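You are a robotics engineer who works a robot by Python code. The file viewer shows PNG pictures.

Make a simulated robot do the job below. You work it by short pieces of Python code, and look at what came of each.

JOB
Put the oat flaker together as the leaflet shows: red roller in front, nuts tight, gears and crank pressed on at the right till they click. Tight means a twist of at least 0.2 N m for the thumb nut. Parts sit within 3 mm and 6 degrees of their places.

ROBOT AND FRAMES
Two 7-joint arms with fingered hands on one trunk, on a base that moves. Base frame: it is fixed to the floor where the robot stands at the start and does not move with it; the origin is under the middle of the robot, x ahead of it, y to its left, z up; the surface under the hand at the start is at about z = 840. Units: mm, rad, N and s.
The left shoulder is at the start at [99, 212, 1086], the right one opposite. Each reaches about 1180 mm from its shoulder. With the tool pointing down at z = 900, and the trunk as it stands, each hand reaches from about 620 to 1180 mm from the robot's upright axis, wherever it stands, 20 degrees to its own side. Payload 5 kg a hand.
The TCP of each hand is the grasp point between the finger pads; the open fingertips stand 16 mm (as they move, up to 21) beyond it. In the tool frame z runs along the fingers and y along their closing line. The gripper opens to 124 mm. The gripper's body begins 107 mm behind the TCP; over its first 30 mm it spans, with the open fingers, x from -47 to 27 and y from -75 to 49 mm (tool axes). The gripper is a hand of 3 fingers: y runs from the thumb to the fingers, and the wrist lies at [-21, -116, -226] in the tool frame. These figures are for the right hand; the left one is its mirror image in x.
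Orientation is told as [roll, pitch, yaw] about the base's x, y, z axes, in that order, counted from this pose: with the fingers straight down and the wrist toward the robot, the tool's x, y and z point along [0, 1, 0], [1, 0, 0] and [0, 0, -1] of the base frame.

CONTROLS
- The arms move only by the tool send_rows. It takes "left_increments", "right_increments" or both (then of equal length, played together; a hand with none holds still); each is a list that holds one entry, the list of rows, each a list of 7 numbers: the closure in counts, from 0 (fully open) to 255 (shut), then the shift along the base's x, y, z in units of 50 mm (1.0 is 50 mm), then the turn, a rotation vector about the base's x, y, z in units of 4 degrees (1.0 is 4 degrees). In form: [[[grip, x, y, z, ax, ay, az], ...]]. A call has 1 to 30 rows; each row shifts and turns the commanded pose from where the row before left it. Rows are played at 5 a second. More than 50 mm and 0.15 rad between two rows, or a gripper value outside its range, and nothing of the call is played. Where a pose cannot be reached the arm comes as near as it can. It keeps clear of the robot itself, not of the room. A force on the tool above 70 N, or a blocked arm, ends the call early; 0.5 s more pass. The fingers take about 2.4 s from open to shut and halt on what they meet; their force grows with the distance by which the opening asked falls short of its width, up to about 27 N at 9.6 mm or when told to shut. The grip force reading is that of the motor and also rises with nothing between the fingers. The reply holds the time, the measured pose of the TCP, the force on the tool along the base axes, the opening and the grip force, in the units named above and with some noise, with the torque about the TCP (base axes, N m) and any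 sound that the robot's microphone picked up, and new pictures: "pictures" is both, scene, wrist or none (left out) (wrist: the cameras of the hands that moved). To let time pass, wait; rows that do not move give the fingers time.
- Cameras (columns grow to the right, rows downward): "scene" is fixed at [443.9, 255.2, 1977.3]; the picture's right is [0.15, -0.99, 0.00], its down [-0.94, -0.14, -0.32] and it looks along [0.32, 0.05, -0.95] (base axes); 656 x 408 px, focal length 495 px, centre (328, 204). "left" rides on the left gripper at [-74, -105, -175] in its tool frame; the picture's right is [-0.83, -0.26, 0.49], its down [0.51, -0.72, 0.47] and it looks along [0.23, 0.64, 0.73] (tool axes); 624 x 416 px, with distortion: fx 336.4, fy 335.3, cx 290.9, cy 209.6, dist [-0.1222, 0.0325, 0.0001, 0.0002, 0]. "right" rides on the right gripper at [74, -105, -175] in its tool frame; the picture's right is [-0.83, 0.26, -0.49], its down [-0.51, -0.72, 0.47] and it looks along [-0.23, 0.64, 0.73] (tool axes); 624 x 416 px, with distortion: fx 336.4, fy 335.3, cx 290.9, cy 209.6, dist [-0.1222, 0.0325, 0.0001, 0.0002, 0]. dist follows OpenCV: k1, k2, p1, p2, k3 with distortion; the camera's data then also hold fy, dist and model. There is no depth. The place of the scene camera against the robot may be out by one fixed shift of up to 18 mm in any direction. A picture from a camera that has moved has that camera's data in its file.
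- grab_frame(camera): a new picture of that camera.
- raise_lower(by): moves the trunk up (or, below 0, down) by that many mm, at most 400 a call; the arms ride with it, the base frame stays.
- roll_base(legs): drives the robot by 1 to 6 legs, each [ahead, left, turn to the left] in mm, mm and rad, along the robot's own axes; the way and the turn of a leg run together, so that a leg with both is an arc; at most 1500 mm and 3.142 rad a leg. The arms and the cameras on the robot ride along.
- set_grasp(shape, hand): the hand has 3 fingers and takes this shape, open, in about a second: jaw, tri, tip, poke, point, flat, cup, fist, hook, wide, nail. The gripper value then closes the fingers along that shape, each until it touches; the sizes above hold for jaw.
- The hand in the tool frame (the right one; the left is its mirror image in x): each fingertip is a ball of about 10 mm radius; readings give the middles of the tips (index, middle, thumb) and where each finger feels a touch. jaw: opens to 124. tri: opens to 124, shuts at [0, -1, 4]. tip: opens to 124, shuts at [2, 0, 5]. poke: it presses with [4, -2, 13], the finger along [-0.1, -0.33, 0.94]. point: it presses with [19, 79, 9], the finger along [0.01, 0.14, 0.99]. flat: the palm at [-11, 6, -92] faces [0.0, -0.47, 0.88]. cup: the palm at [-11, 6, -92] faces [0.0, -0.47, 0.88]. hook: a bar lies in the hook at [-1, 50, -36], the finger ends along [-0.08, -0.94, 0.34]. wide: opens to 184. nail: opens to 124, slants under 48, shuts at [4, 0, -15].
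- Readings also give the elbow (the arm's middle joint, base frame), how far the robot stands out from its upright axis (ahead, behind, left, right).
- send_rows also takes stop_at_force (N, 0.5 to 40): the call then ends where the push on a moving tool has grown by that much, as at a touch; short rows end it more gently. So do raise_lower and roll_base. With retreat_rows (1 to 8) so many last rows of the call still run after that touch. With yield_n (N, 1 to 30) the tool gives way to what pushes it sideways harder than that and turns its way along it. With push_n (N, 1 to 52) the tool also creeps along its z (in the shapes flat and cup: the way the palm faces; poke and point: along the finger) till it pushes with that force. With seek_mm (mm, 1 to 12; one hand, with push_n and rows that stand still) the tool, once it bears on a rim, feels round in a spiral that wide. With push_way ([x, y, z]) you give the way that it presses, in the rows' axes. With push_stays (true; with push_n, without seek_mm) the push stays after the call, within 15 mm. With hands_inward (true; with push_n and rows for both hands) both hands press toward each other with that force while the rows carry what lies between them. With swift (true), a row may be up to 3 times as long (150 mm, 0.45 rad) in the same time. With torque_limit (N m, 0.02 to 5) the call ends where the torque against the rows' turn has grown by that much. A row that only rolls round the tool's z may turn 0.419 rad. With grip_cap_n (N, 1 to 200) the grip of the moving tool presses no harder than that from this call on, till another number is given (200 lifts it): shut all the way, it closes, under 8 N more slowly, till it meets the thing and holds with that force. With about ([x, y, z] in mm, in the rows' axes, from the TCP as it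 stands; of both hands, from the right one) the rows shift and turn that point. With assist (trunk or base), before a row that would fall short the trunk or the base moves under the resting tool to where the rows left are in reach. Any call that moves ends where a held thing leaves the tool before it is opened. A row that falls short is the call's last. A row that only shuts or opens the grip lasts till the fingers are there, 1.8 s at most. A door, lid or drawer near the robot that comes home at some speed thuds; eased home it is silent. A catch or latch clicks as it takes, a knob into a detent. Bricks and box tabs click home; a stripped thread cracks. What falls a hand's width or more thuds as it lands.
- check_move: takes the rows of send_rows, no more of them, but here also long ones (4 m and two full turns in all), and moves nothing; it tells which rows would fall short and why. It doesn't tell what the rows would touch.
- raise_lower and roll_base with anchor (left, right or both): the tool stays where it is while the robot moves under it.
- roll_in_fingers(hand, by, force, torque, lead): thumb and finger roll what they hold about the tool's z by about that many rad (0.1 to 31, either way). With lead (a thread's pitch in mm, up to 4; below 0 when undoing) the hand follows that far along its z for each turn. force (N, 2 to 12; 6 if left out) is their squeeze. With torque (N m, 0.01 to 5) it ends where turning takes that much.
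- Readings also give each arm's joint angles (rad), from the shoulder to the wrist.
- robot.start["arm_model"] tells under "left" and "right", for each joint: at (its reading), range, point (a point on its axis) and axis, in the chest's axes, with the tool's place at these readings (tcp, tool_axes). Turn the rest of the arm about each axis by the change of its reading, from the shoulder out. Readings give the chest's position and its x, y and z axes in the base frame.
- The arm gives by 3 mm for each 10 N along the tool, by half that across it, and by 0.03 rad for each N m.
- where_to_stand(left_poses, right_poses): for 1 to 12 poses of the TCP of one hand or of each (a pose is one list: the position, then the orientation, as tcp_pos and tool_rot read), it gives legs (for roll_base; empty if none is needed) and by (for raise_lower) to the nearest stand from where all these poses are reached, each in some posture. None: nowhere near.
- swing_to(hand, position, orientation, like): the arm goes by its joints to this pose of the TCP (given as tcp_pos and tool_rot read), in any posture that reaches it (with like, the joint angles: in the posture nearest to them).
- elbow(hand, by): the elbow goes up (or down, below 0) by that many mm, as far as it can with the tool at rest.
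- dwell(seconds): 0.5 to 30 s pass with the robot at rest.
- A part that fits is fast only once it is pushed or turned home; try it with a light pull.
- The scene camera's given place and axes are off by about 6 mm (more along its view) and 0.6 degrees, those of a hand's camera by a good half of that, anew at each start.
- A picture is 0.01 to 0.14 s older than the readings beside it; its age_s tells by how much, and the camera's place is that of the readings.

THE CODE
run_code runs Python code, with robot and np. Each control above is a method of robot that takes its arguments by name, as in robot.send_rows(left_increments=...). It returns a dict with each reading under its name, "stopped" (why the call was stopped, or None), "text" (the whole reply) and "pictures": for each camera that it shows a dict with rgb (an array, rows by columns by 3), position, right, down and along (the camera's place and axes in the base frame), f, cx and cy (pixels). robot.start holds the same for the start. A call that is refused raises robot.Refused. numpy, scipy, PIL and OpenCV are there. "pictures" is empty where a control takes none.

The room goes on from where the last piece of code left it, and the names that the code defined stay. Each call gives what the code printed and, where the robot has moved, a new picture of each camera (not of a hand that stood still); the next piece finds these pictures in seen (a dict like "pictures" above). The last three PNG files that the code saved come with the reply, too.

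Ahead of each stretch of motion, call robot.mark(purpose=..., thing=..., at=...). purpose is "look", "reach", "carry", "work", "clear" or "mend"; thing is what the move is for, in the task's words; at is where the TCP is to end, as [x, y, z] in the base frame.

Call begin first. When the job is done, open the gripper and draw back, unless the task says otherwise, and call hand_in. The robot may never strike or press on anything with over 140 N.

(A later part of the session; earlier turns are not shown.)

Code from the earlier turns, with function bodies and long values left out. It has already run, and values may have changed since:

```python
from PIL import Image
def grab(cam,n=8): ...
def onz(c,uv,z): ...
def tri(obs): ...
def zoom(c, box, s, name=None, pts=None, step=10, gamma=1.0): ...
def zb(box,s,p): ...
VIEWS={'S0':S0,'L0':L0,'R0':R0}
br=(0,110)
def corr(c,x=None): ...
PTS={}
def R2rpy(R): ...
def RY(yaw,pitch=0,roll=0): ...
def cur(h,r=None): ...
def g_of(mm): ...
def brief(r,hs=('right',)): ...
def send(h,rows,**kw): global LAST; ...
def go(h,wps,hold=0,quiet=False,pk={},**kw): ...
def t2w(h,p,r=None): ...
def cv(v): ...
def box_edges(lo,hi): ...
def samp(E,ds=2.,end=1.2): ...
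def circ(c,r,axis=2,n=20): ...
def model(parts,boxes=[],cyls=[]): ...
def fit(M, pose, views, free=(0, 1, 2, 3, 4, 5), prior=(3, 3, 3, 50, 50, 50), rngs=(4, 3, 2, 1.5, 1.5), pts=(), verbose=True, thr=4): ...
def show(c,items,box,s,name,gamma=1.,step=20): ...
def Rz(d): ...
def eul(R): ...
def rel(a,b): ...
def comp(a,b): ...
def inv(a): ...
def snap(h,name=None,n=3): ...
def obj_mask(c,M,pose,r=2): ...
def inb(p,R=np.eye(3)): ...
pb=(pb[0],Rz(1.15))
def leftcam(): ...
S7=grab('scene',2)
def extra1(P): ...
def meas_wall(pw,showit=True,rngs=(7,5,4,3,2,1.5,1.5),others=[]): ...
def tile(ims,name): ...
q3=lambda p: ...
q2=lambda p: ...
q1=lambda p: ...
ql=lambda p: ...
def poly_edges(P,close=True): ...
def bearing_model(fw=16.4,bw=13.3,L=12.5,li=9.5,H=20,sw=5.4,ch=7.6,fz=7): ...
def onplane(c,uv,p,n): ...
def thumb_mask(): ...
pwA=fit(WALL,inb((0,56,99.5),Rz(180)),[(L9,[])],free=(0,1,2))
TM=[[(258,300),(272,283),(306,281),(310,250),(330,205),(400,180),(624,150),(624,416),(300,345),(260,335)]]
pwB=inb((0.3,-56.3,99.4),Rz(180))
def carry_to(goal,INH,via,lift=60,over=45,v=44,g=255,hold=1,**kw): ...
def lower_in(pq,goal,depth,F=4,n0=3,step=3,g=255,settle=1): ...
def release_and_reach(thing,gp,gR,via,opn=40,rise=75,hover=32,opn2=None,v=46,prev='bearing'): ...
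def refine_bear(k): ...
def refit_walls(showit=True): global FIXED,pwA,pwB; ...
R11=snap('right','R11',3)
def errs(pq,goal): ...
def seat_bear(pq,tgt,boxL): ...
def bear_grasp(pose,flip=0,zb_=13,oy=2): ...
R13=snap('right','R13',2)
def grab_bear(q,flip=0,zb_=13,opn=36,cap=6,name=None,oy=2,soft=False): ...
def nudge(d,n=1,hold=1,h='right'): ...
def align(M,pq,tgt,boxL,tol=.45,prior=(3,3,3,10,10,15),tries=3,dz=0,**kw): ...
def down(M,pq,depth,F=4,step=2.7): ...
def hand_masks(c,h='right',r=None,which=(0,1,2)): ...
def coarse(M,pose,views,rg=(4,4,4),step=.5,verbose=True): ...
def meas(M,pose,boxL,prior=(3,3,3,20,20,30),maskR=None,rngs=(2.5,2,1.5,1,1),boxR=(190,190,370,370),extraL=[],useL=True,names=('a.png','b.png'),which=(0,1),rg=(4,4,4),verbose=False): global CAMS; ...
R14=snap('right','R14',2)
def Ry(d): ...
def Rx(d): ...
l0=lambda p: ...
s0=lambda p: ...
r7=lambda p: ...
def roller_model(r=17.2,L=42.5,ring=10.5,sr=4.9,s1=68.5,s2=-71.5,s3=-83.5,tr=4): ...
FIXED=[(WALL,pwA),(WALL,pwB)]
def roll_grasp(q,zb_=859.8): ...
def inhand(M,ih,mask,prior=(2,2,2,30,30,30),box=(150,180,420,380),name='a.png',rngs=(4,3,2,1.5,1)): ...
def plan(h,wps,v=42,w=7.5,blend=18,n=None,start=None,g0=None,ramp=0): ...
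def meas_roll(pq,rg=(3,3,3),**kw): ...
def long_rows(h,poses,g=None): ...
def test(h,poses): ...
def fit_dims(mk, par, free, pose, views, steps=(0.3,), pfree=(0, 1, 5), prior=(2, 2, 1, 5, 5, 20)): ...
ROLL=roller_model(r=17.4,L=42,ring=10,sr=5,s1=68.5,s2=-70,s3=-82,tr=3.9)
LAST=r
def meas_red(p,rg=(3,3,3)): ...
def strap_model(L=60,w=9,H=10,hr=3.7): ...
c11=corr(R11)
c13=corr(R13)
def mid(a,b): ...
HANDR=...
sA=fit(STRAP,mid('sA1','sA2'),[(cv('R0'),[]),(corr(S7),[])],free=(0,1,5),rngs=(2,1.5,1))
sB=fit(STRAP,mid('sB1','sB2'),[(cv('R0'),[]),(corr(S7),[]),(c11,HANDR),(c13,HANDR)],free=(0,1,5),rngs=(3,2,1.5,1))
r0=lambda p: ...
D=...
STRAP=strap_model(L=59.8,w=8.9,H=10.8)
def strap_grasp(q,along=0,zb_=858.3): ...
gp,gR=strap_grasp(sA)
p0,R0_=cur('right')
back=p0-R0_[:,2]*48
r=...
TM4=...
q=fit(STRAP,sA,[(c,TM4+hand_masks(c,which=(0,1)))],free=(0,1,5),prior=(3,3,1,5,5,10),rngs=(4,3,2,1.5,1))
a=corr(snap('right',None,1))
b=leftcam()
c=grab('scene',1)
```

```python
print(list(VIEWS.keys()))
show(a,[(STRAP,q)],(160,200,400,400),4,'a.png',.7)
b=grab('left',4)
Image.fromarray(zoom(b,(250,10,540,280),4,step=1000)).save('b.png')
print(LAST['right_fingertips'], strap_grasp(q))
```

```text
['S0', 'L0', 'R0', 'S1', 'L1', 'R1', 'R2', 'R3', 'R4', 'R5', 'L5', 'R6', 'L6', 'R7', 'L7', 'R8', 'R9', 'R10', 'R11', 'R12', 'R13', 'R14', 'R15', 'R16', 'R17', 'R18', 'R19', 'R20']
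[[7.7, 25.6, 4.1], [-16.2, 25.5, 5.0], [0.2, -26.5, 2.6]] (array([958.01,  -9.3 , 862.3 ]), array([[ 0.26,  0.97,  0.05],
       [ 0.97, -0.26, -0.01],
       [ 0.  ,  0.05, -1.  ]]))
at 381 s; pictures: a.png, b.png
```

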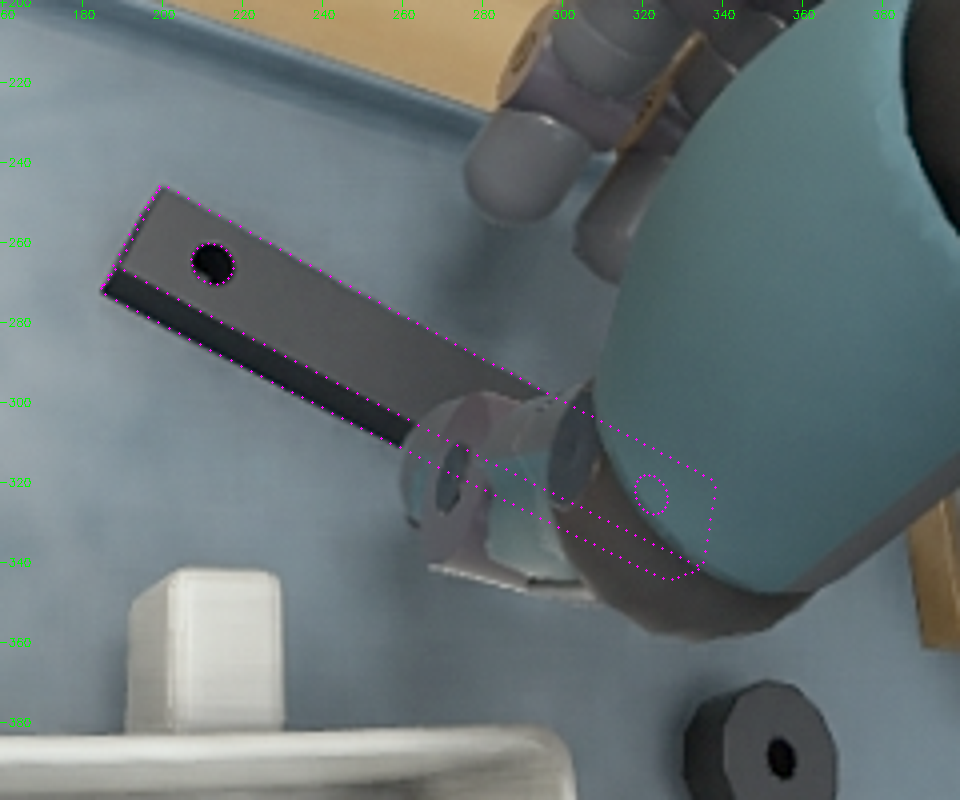

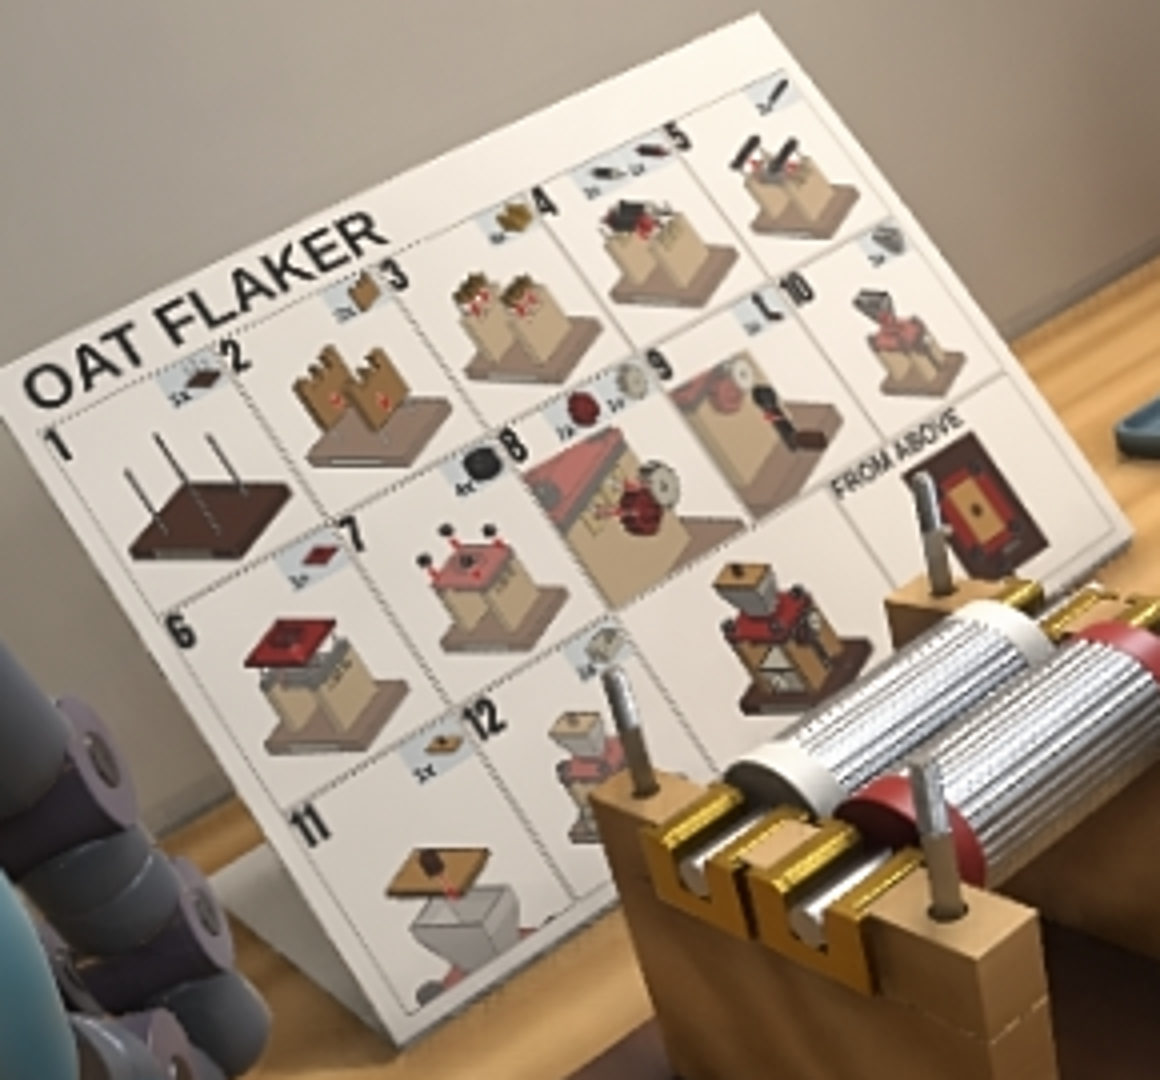

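```python
gp,gR=strap_grasp(q)
robot.mark(purpose='reach',thing='first strap',at=gp.tolist())
r=go('right',[(gp+[0,0,8],gR,g_of(31))],pk=dict(n=2),quiet=True)
r=go('right',[(gp+[0,0,-0.5],gR,g_of(31))],pk=dict(n=4),stop_at_force=3)
a=corr(snap('right',None,1))
q2=fit(STRAP,q,[(a,hand_masks(a)+TM)],free=(0,1,2,5),prior=(2,2,2,1,1,10))
show(a,[(STRAP,q2)],(160,200,400,400),4,'a.png',.7)
print(rel(cur('right'),q2)[0], t2w('right',np.array(LAST['right_fingertips'])))
```

```text
t 384.4 stopped: stopped in row 4 (right hand): the force on the tool changed by as much as was asked; the commanded pose now lies on the row's line, as far along as the tool got
  right p [956.1, -8.8, 863.1] rpy [ -0.06  -2.98 -14.9 ] F [-0.2, -0.4, 1.7] T [0.04, 0.06, -0.01] open 29.1 ff 0.1
   tips [[7.6, 25.2, 4.9], [-16.0, 25.6, 5.3], [0.1, -25.8, 3.9]] elbow [412.2, -102.8, 989.0] q [0.977, 0.695, -0.431, 1.543, 0.457, -1.243, 0.586]
   > right_touch: [-, -, [4.4, -29.9, 16.8]]
   > right joints allow a turn about the tool's z of: [2.793, -2.443]
   > stopped in row 4 (right hand): the force on the tool changed by as much as was asked; the commanded pose now lies on the row's line, as far along as the tool got
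fit dx [-2.57  0.54  0.85  0.    0.    0.02] sd [0.43 0.21 0.71 3.05] n [125] med px 0.14
[-2.13 -3.38 14.1 ] [[982.62  -8.   859.51]
 [976.96 -30.91 859.15]
 [931.42  -2.14 857.86]]
at 385 s; pictures: scene, right, a.png
```

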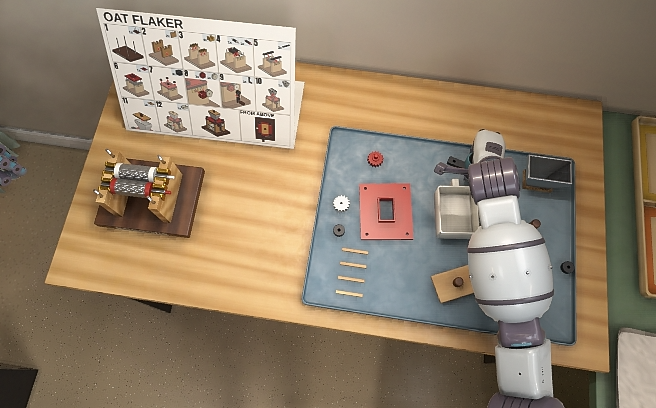

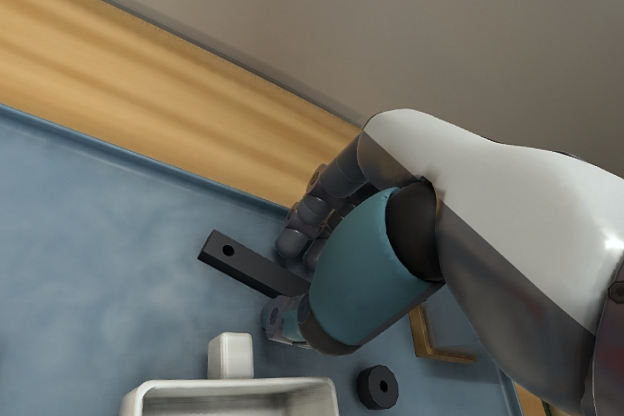

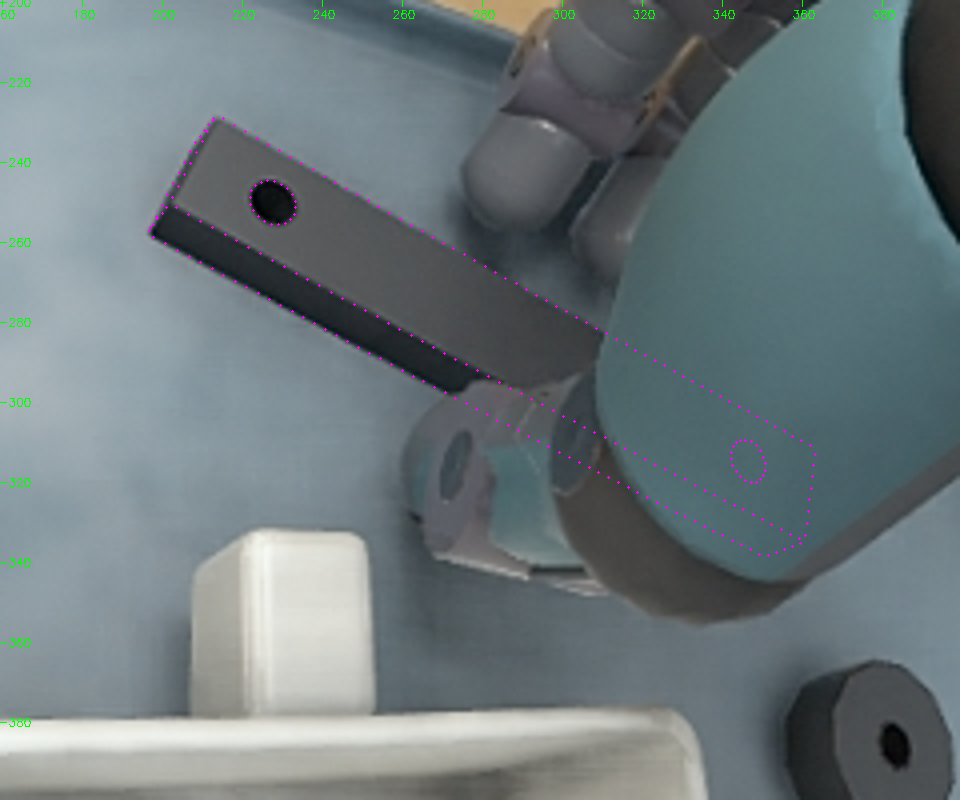

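```python
p0,R0=cur('right')
gR2=RY(-14.85,-1.6)
rows=plan('right',[(p0+R0@[0,-1,0]+[0,0,-.2],gR2,g_of(24))],n=1)+[[255,0,0,0,0,0,0]]*2
r=send('right',rows,grip_cap_n=10);brief(r)
robot.mark(purpose='carry',thing='first strap',at=inb([0,56.3,115])[0].tolist())
r=go('right',[(cur('right')[0]+[0,0,25],None,255)],pk=dict(n=3),hold=1)
a=corr(snap('right',None,1))
q3=fit(STRAP,(q2[0]+[0,0,25],q2[1]),[(a,hand_masks(a)+TM)],prior=(2,2,2,50,50,20))
show(a,[(STRAP,q3)],(160,200,400,400),4,'a.png',.7)
print(rel(cur('right'),q3)[0], eul(q3[1]))
```

```text
t 388.2 stopped: None
  right p [956.3, -9.8, 861.1] rpy [  0.    -1.83 -15.01] F [0.7, 0.7, -0.1] T [0.01, -0.01, 0.0] open 15.2 ff 10.2
   tips [[8.7, 14.9, 5.2], [-16.0, 16.6, 5.4], [0.6, -17.6, 2.7]] elbow [411.9, -102.4, 989.6] q [0.986, 0.691, -0.433, 1.532, 0.469, -1.258, 0.578]
   > left_mean force: [-0.17, 0.1, 0.14]
   > right_mean force: [-0.32, 0.47, 0.86]
   > right_touch: [[8.2, 8.3, 4.9], [-16.1, 7.7, 4.9], [0.3, -10.5, 4.2]]
   > right joints allow a turn about the tool's z of: [2.793, -2.443]
t 389.5 stopped: None
  right p [956.3, -7.4, 886.4] rpy [  0.    -1.95 -15.01] F [0.8, -0.1, -0.2] T [-0.03, 0.03, 0.03] open 14.3 ff 9.3
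   tips [[8.7, 14.9, 5.2], [-16.0, 16.6, 5.4], [0.6, -17.6, 2.7]] elbow [418.7, -107.7, 998.3] q [1.007, 0.698, -0.424, 1.557, 0.483, -1.299, 0.574]
   > right_touch: [[9.2, 8.7, 4.4], [-16.3, 8.0, 5.5], [0.7, -10.0, 4.4]]
   > right joints allow a turn about the tool's z of: [1.396, -2.443]
fit dx [ -0.53   1.82   1.8    3.01  38.66 -10.73] sd [ 0.86  0.32  1.32 11.53 11.82  8.28] n [105] med px 0.085
[-1.94 -3.82 10.63] [ 2.18  0.41 74.55]
at 390 s; pictures: scene, right, a.png
```

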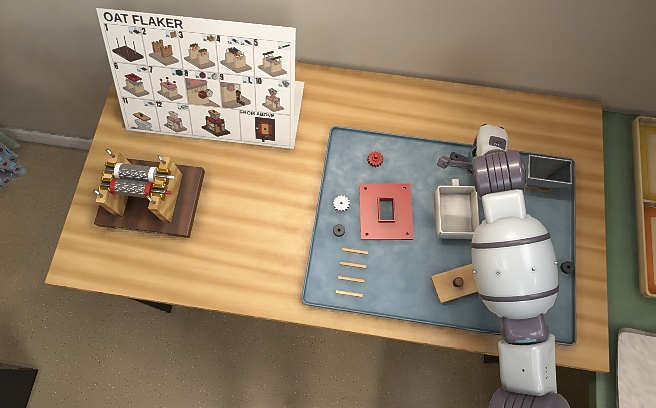

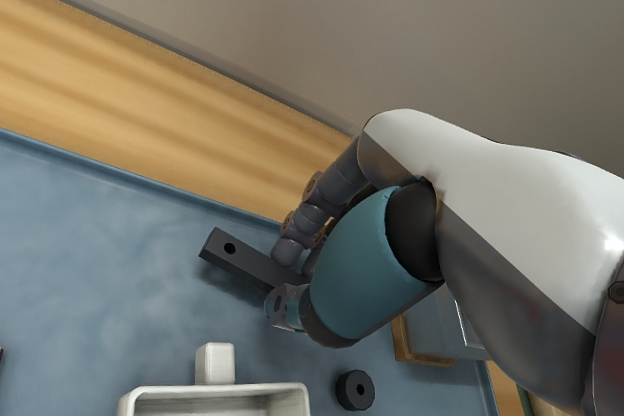

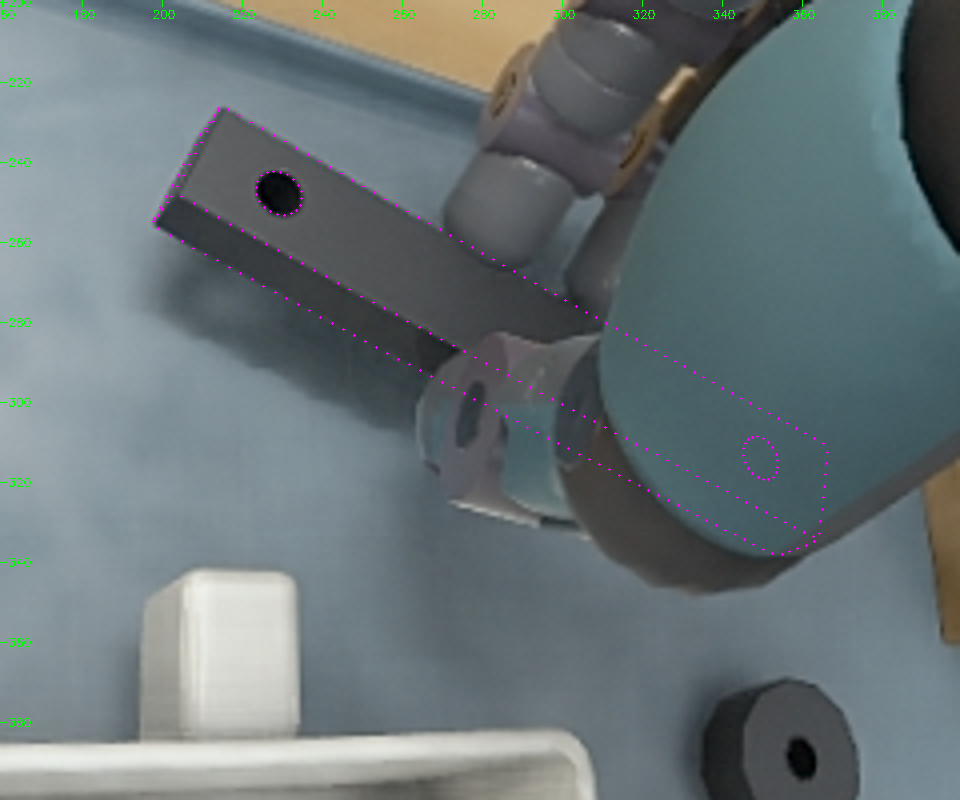

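```python
INH=rel(cur('right'),q3)
goal=inb([-0.0,56.0,136.4+9],Rz(np.pi)) if False else None
```

```text
at 390 s; pictures: none, as the robot has not moved
```

```python
goal=inb([0,56,136.4+9],Rz(180))
tp,tR=comp(goal,inv(INH));print(tp,np.degrees(R2rpy(tR)))
robot.mark(purpose='carry',thing='first strap',at=inb([0,56.3,115])[0].tolist())
r=carry_to(goal,INH,[(np.array([850,250,1035.]),RY(28,-2)),(np.array([785,600,1065.]),RY(75,-2))],lift=70,over=35)
pq=meas(STRAP,comp(cur('right'),INH),(380,130,560,290),maskR=TM+hand_masks(corr(snap('right',None,1))),boxR=(170,190,400,400))
```

```text
[ 767.64  787.97 1021.36] [ 0.4  -4.13 91.57]
t 396.0 stopped: None
  right p [767.1, 784.6, 1022.8] rpy [ 0.52 -3.78 91.67] F [-0.2, -0.3, 0.7] T [0.0, 0.01, 0.0] open 14.6 ff 10.0
   tips [[8.4, 15.0, 5.1], [-14.4, 16.2, 4.1], [0.4, -17.4, 3.8]] elbow [629.5, 254.8, 1141.9] q [1.634, -0.068, -1.225, 1.312, 1.393, -1.15, -0.361]
   > right_touch: [[8.0, 7.5, 4.4], [-15.3, 8.0, 4.8], [0.0, -8.8, 4.6]]
   > right joints allow a turn about the tool's z of: [2.443, -1.047]
  coarse [ 0.  -1.5  2. ] score 119.7 next 112.2 [ 0.  -0.5  0.5]
in base [ -0.5   51.02 148.6 ] [  0.23  -0.06 179.21]
at 397 s; pictures: scene, right, a.png, b.png
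```

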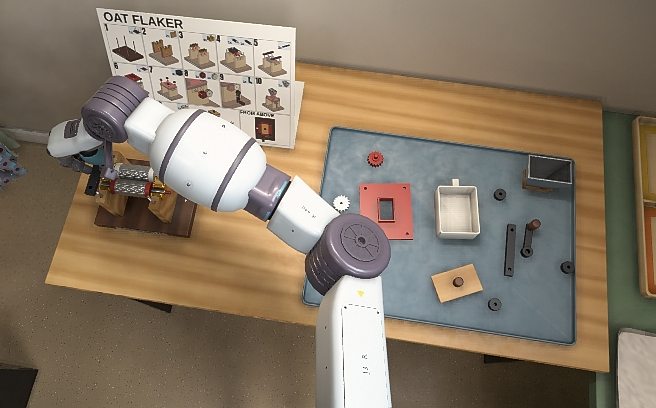

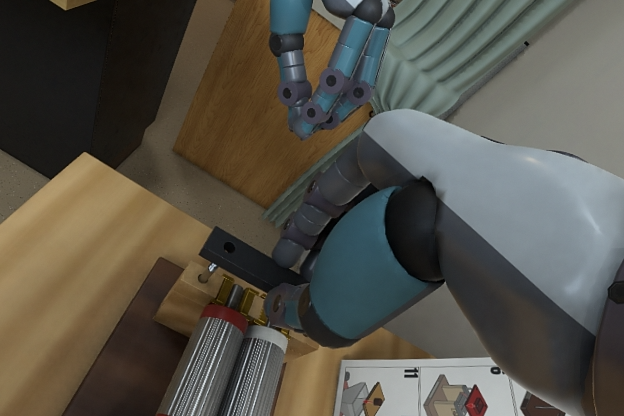

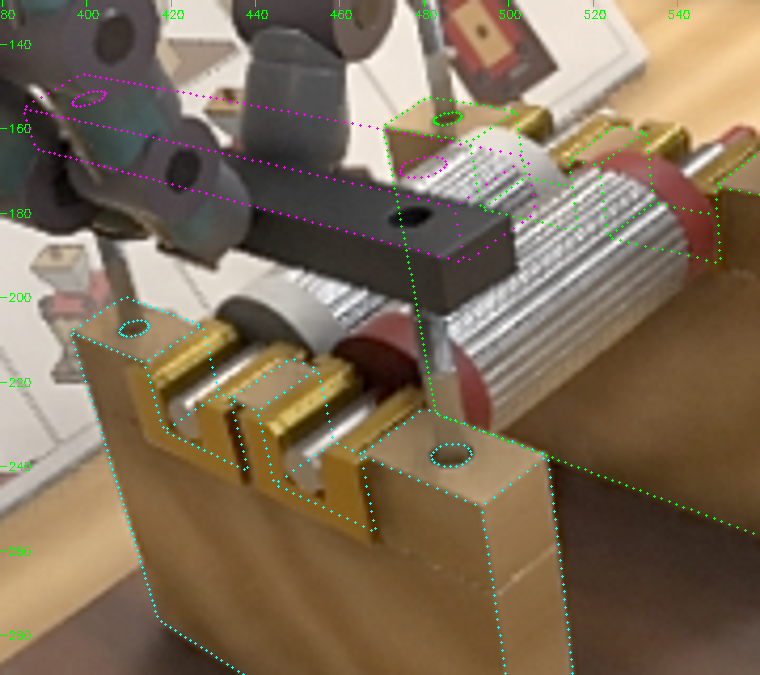

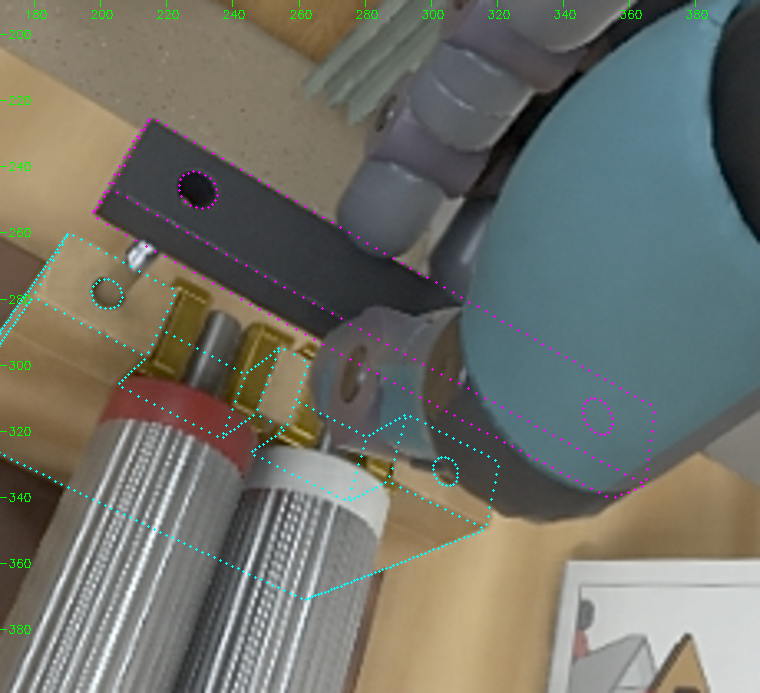

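```python
X=tri([(CAMS[0],(229.4,246.7)),(CAMS[1],(476.6,180.7))]) 
print(X)
```

```text
(array([ 723.71,  784.6 , 1017.36]), [[-0.6, 0.1], [-0.5, -0.2]])
at 397 s; pictures: none, as the robot has not moved
```

```python
print(rel(pb,(X[0],np.eye(3)))[0])
st=(pq[0]+(X[0]-(pq[0]+pq[1]@[46,0,10.8])),pq[1])
mR=TM+hand_masks(corr(snap('right',None,1)))
pq=meas(STRAP,st,(380,130,560,290),maskR=mR,boxR=(170,190,400,400),rg=(1.5,1.5,1.5),prior=(3,3,3,30,30,30),verbose=True)
print(rel(cur('right'),pq)[0])
for s in (46,-46): print(rel(pb,(pq[0]+pq[1]@[s,0,0],np.eye(3)))[0])
```

```text
[-45.87  56.54 152.29]
  coarse [ 0.  -1.5 -1.5] score 124.1 next 101.6 [-1.5 -1.5 -0.5]
  obj [  0.3    1.88   0.16  43.02 -16.19  34.44] sd [ 0.22  0.37  0.39 20.94  8.57  7.68]
  cam [-0.26  0.08  0.23 -0.29  0.66  0.89] sd [0.5  0.53 0.63 1.81 1.85 2.05]
  cam [ 0.01  0.03  0.03 -0.04  0.03  0.02] sd [0.15 0.14 0.16 0.4  0.36 0.43]
  n [107, 99, 0, 78, 247, 389, 0, 341] med px 0.18
in base [  0.42  56.24 140.1 ] [  -2.22    0.92 -178.84]
[-3.08 -0.62 17.6 ]
[-45.56  55.3  139.36]
[ 46.41  57.17 140.84]
at 400 s; pictures: a.png, b.png
```

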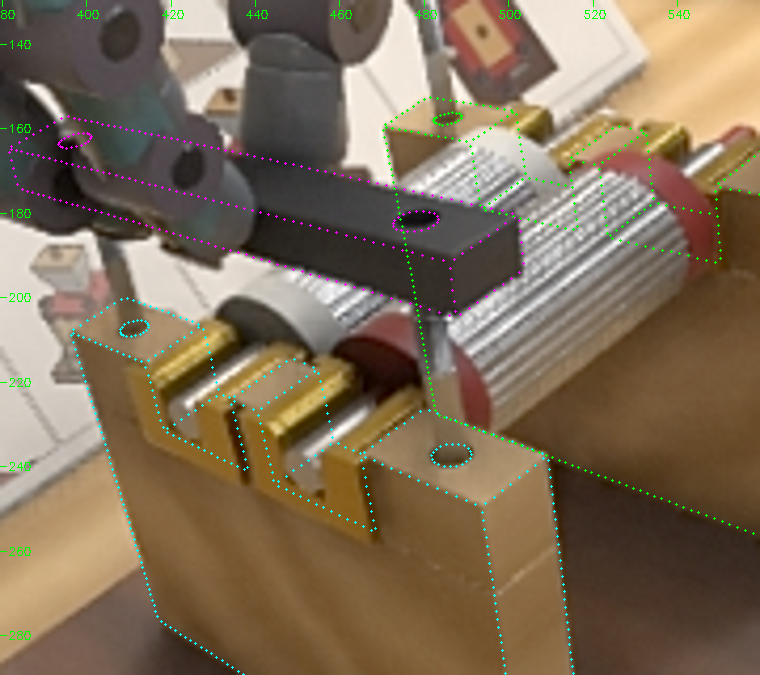

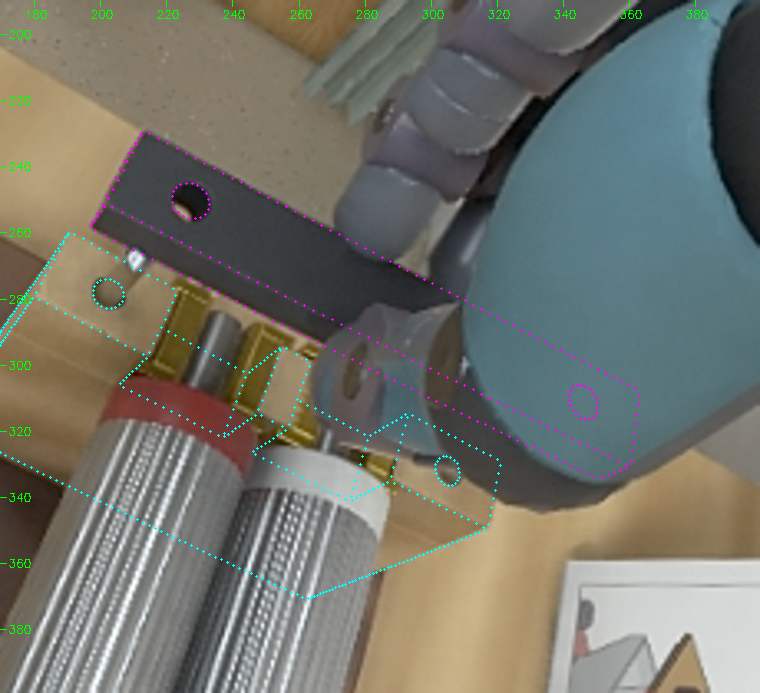

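```python
a=corr(snap('right',None,1));b=leftcam()
a2=dict(CAMS[0]);a2['rgb']=a['rgb'];b2=dict(CAMS[1]);b2['rgb']=b['rgb']
show(b2,[(STRAP,pq)],(380,130,560,290),4.2,'a.png',.7);show(a2,[(STRAP,pq)],(170,190,400,400),3.3,'b.png',.7)
```

```text
at 402 s; pictures: a.png, b.png
```

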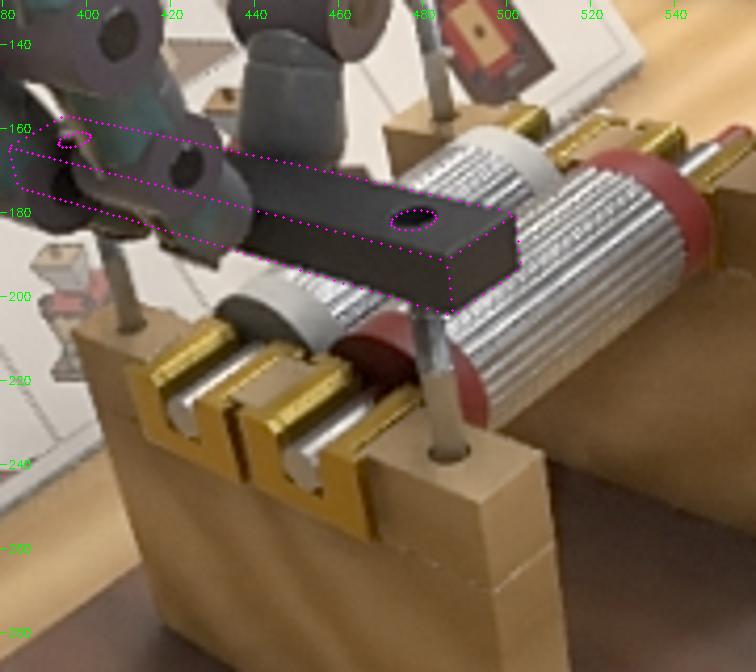

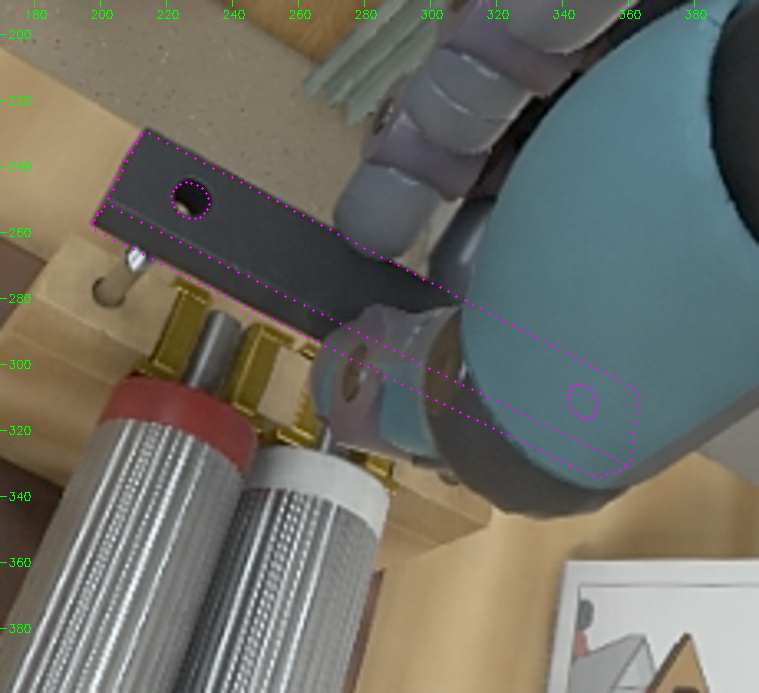

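```python
robot.mark(purpose='carry',thing='first strap',at=inb([0,56.3,117])[0].tolist())
goal=inb([0,56,139.6],Rz(180)@Rx(-1))
e=lower_in(pq,goal,10,F=3,n0=2,step=2.5)
a=corr(snap('right',None,1));b=leftcam()
b2=dict(CAMS[1]);b2['rgb']=b['rgb']
show(b2,[(STRAP,e)],(380,130,560,290),4.2,'a.png',.7);show(a,[(STRAP,e)],(170,190,400,400),3.3,'b.png',.7)
```

```text
t 403.9 stopped: None
  right p [767.9, 786.0, 1011.1] rpy [ 1.15 -2.64 90.58] F [-0.5, 0.0, -0.1] T [0.0, 0.0, 0.04] open 12.5 ff 9.7
   tips [[8.4, 15.0, 5.1], [-14.8, 15.3, 4.6], [-0.6, -17.4, 4.0]] elbow [647.7, 246.2, 1195.3] q [1.759, -0.045, -1.414, 1.295, 1.553, -1.016, -0.326]
   > right_touch: [[8.1, 7.3, 5.6], [-15.3, 8.3, 6.1], [0.0, -10.6, 5.4]]
   > right joints allow a turn about the tool's z of: [2.269, -1.047]
  expected in base [  1.06  57.21 128.36]
at 405 s; pictures: scene, right, a.png, b.png
```

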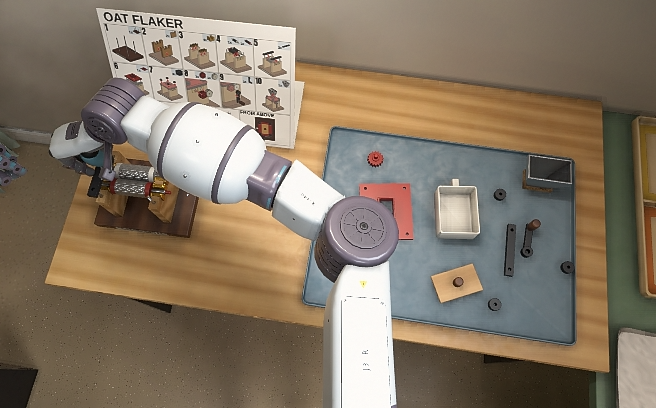

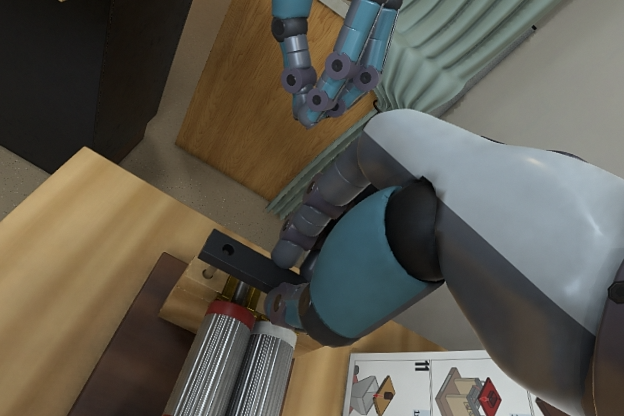

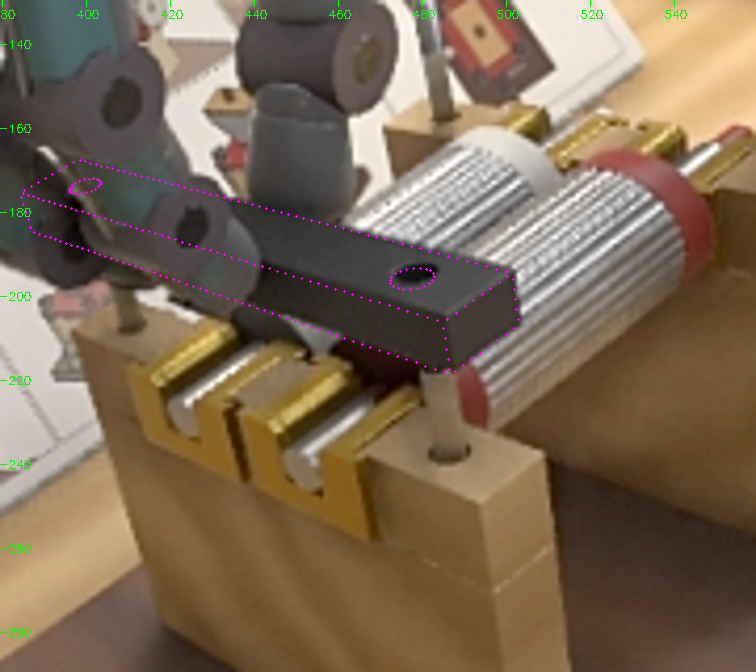

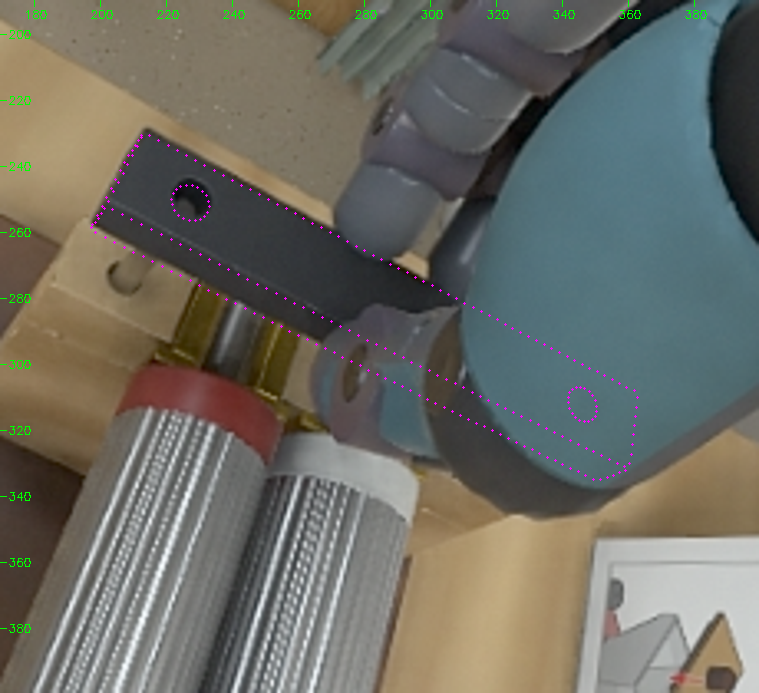

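```python
e=down(STRAP,e,29,F=3,step=4.2)
a=corr(snap('right',None,1));b=leftcam()
b2=dict(CAMS[1]);b2['rgb']=b['rgb']
show(b2,[(STRAP,inb([0,56,99.4],Rz(180)))],(380,130,560,290),4.2,'a.png',.7);show(a,[(STRAP,e)],(170,190,400,400),3.3,'b.png',.7)
```

```text
t 408.7 stopped: stopped in row 7 (right hand): the force on the tool changed by as much as was asked; the commanded pose now lies on the row's line, as far along as the tool got
  right p [767.8, 786.9, 987.0] rpy [ 1.32 -2.64 90.58] F [-0.6, 0.2, 0.1] T [-0.03, -0.04, 0.0] open 13.4 ff 10.1
   tips [[10.0, 15.2, 4.8], [-14.8, 15.3, 4.6], [-0.6, -17.4, 4.0]] elbow [644.5, 240.6, 1197.0] q [1.772, -0.04, -1.484, 1.285, 1.595, -0.951, -0.342]
   > right_touch: [[9.9, 7.8, 5.7], [-15.0, 7.6, 5.6], [0.8, -10.5, 6.2]]
   > right joints allow a turn about the tool's z of: [2.269, -1.047]
   > stopped in row 7 (right hand): the force on the tool changed by as much as was asked; the commanded pose now lies on the row's line, as far along as the tool got
  expected in base [  0.93  58.12 104.26]
at 409 s; pictures: scene, right, a.png, b.png
```

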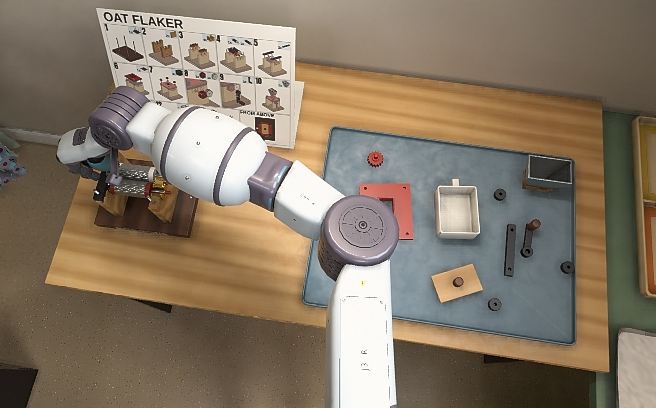

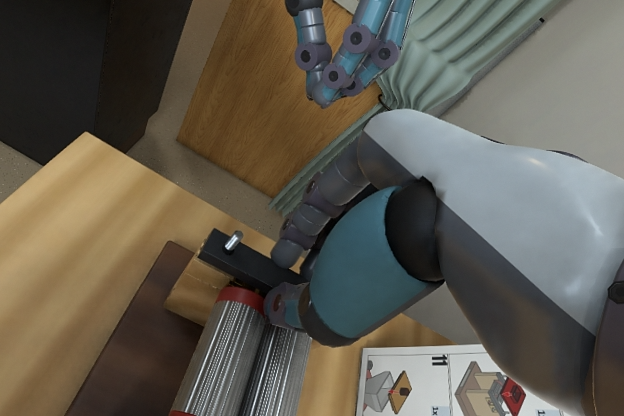

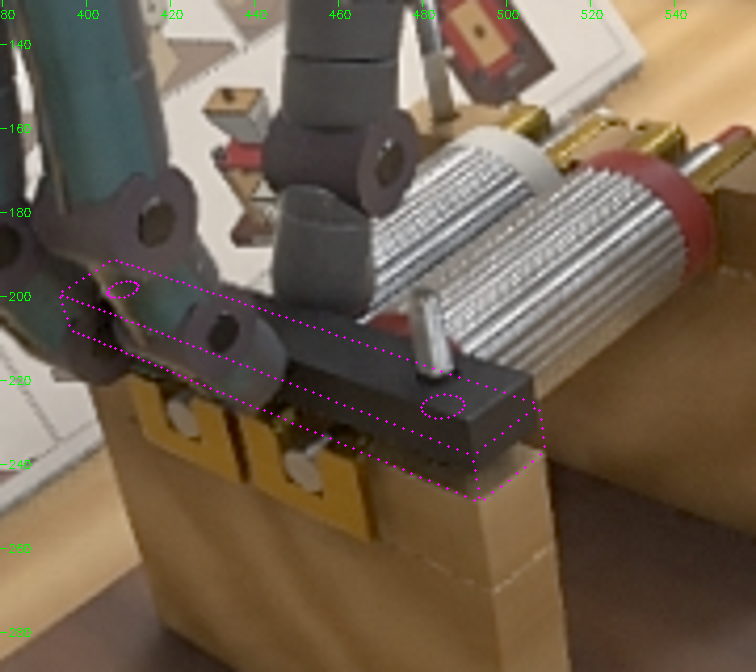

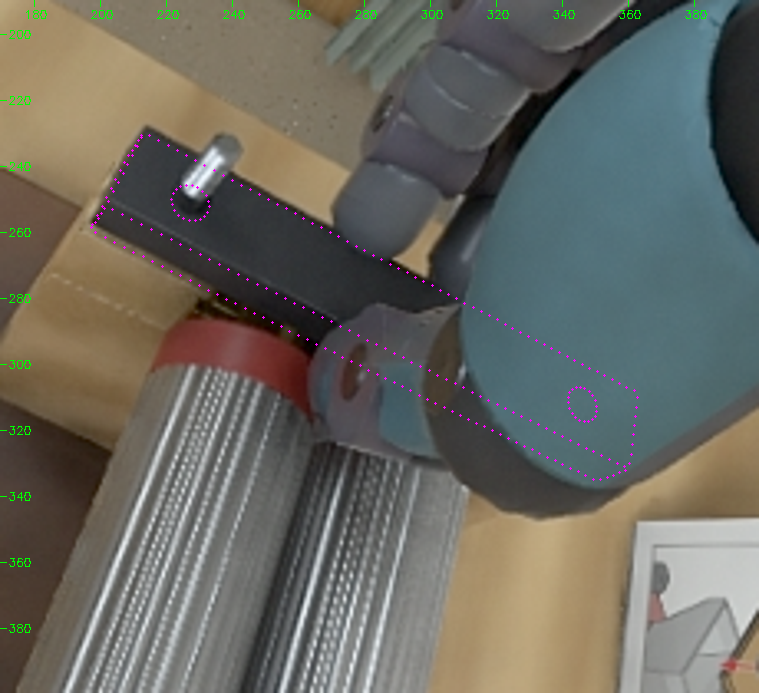

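```python
r=send('right',[[255,0,-.5/50,-2/50,0,0,0]]*2,stop_at_force=5);print(r['stopped'],r['right_force'],r['right_tcp_pos'])
qB=(sB[0],sB[1]@Rz(180))
def strap_grasp(q,along=0,zb_=858.3):
    R=RY(eul(q[1])[2]-90,-1.7);p=q[0]+q[1]@[along,0,0]+R@[2,1,0];p[2]=zb_+4;return p,R
gp,gR=strap_grasp(qB,along=22);print(gp,np.degrees(R2rpy(gR)))
r=release_and_reach('second strap',gp,gR,[(np.array([765,560,1070.]),RY(88,-2)),(np.array([750,100,1010.]),RY(88,-2))],opn=30,rise=70,hover=30,prev='first strap')
a=corr(snap('right','R21',2));b=leftcam()
qB2=fit(STRAP,qB,[(a,hand_masks(a)+TM)],free=(0,1,5),prior=(3,3,2,1,1,20))
show(a,[(STRAP,qB2)],(160,200,420,416),4,'a.png',.7)
b2=dict(CAMS[1]);b2['rgb']=b['rgb']
show(b2,[(STRAP,inb([0,56,99.4],Rz(180)))],(380,130,560,290),4.2,'b.png',.7)
```

```text
stopped in row 2 (right hand): the force on the tool changed by as much as was asked; the commanded pose now lies on the row's line, as far along as the tool got [0.7, 0.5, 1.7] [768.7, 785.1, 986.3]
[ 745.61 -107.33  862.3 ] [-0.   -1.7  88.69]
released 31.9 [0.4, -0.5, 2.5] None
t 420.4 stopped: None
  right p [745.2, -107.2, 891.3] rpy [ 0.   -2.01 88.69] F [-0.3, 0.9, -0.7] T [0.01, -0.03, 0.02] open 30.7 ff 0.1
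   tips [[8.9, 25.2, 5.3], [-14.6, 23.8, 5.4], [0.8, -26.0, 3.2]] elbow [333.7, -254.2, 1217.2] q [1.508, 1.269, -1.346, 1.421, 2.173, -1.29, -1.593]
   > right joints allow a turn about the tool's z of: [4.014, -1.745]
fit dx [ 0.54 -0.36  0.    0.    0.   -4.36] sd [0.1  0.32 7.05] n [91] med px 0.175
at 421 s; pictures: scene, right, a.png, b.png
```

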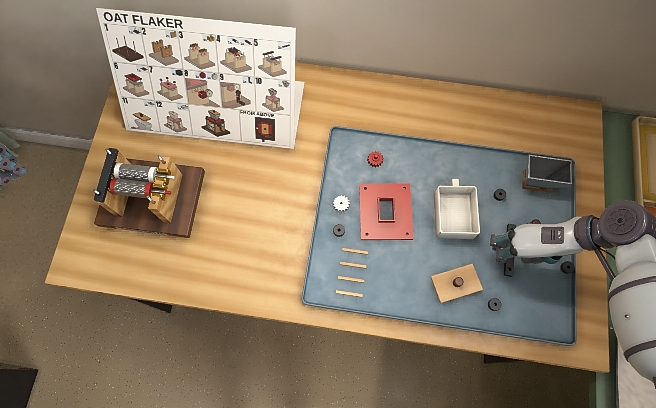

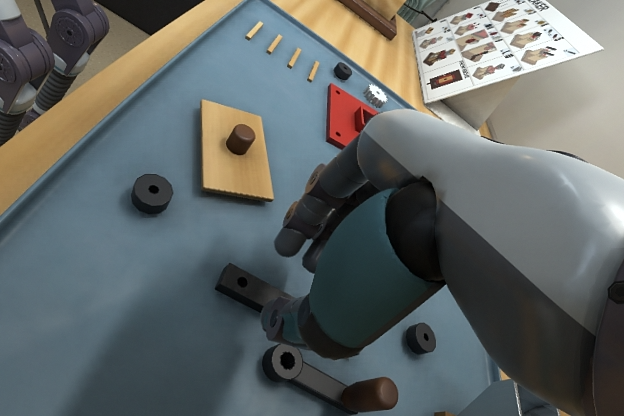

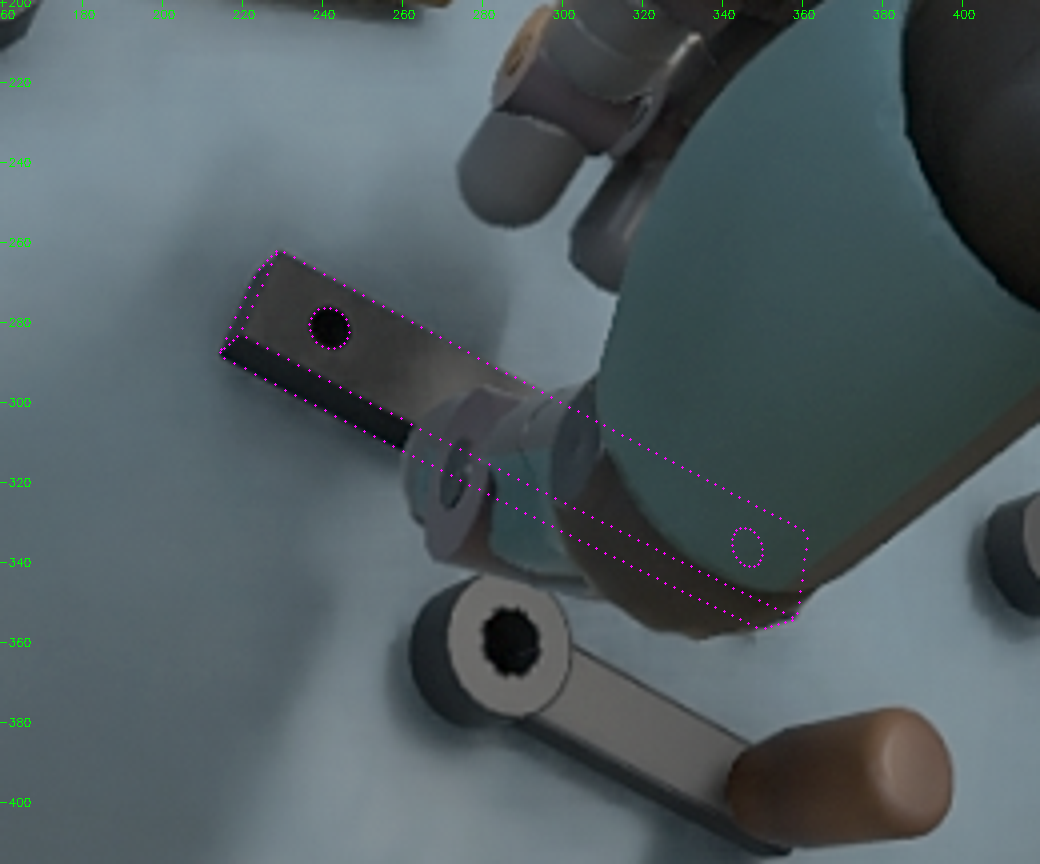

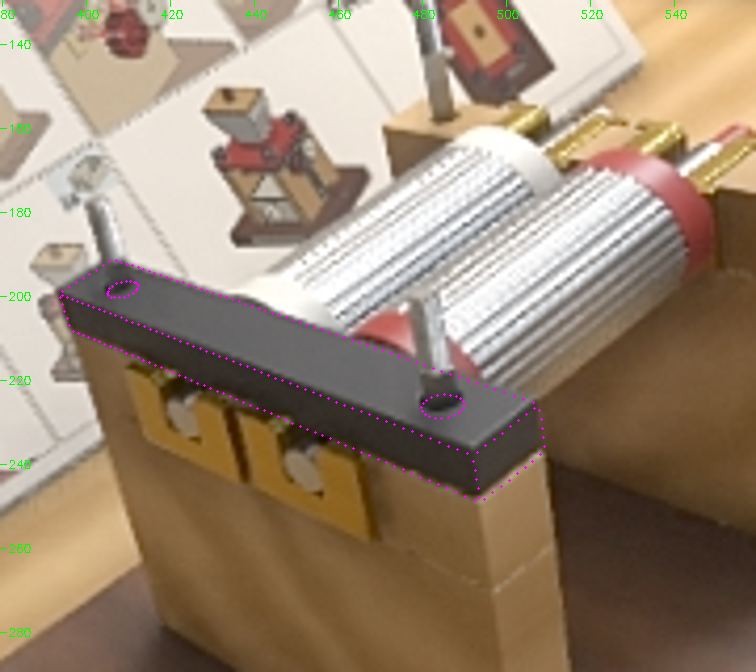

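```python
hub=onz(a,(286.8,359.7),863);print('hub',hub)
gp,gR=strap_grasp(qB2,along=25);print(gp)
robot.mark(purpose='reach',thing='second strap',at=gp.tolist())
r=go('right',[(gp+[0,0,8],gR,g_of(29))],pk=dict(n=2),quiet=True)
r=go('right',[(gp+[0,0,-1.5],gR,g_of(29))],pk=dict(n=4),stop_at_force=3)
a=corr(snap('right',None,1))
q2=fit(STRAP,qB2,[(a,hand_masks(a)+TM)],free=(0,1,2,5),prior=(2,2,2,1,1,10))
show(a,[(STRAP,q2)],(160,200,400,400),4,'a.png',.7)
print(rel(cur('right'),q2)[0], t2w('right',np.array(LAST['right_fingertips'])))
```

```text
hub [ 769.38 -146.6   863.  ]
[ 743.16 -107.5   862.3 ]
t 424.2 stopped: None
  right p [742.2, -107.7, 862.2] rpy [-0.06 -1.72 88.41] F [-0.5, -0.4, 1.6] T [-0.05, 0.01, -0.01] open 29.5 ff 0.1
   tips [[9.0, 24.1, 4.5], [-14.6, 23.8, 5.4], [-0.6, -25.0, 2.8]] elbow [332.2, -251.3, 1206.2] q [1.464, 1.258, -1.346, 1.405, 2.168, -1.255, -1.62]
   > right_touch: [-, -, [5.1, -29.8, 15.6]]
   > right joints allow a turn about the tool's z of: [4.014, -1.745]
fit dx [-0.59 -0.41  0.95  0.    0.    1.94] sd [0.28 0.71 1.01 5.46] n [78] med px 0.16
[-27.37  -1.58  13.24] [[ 733.88  -83.23  858.42]
 [ 757.47  -84.16  857.53]
 [ 742.11 -132.61  858.65]]
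at 425 s; pictures: scene, right, a.png
```

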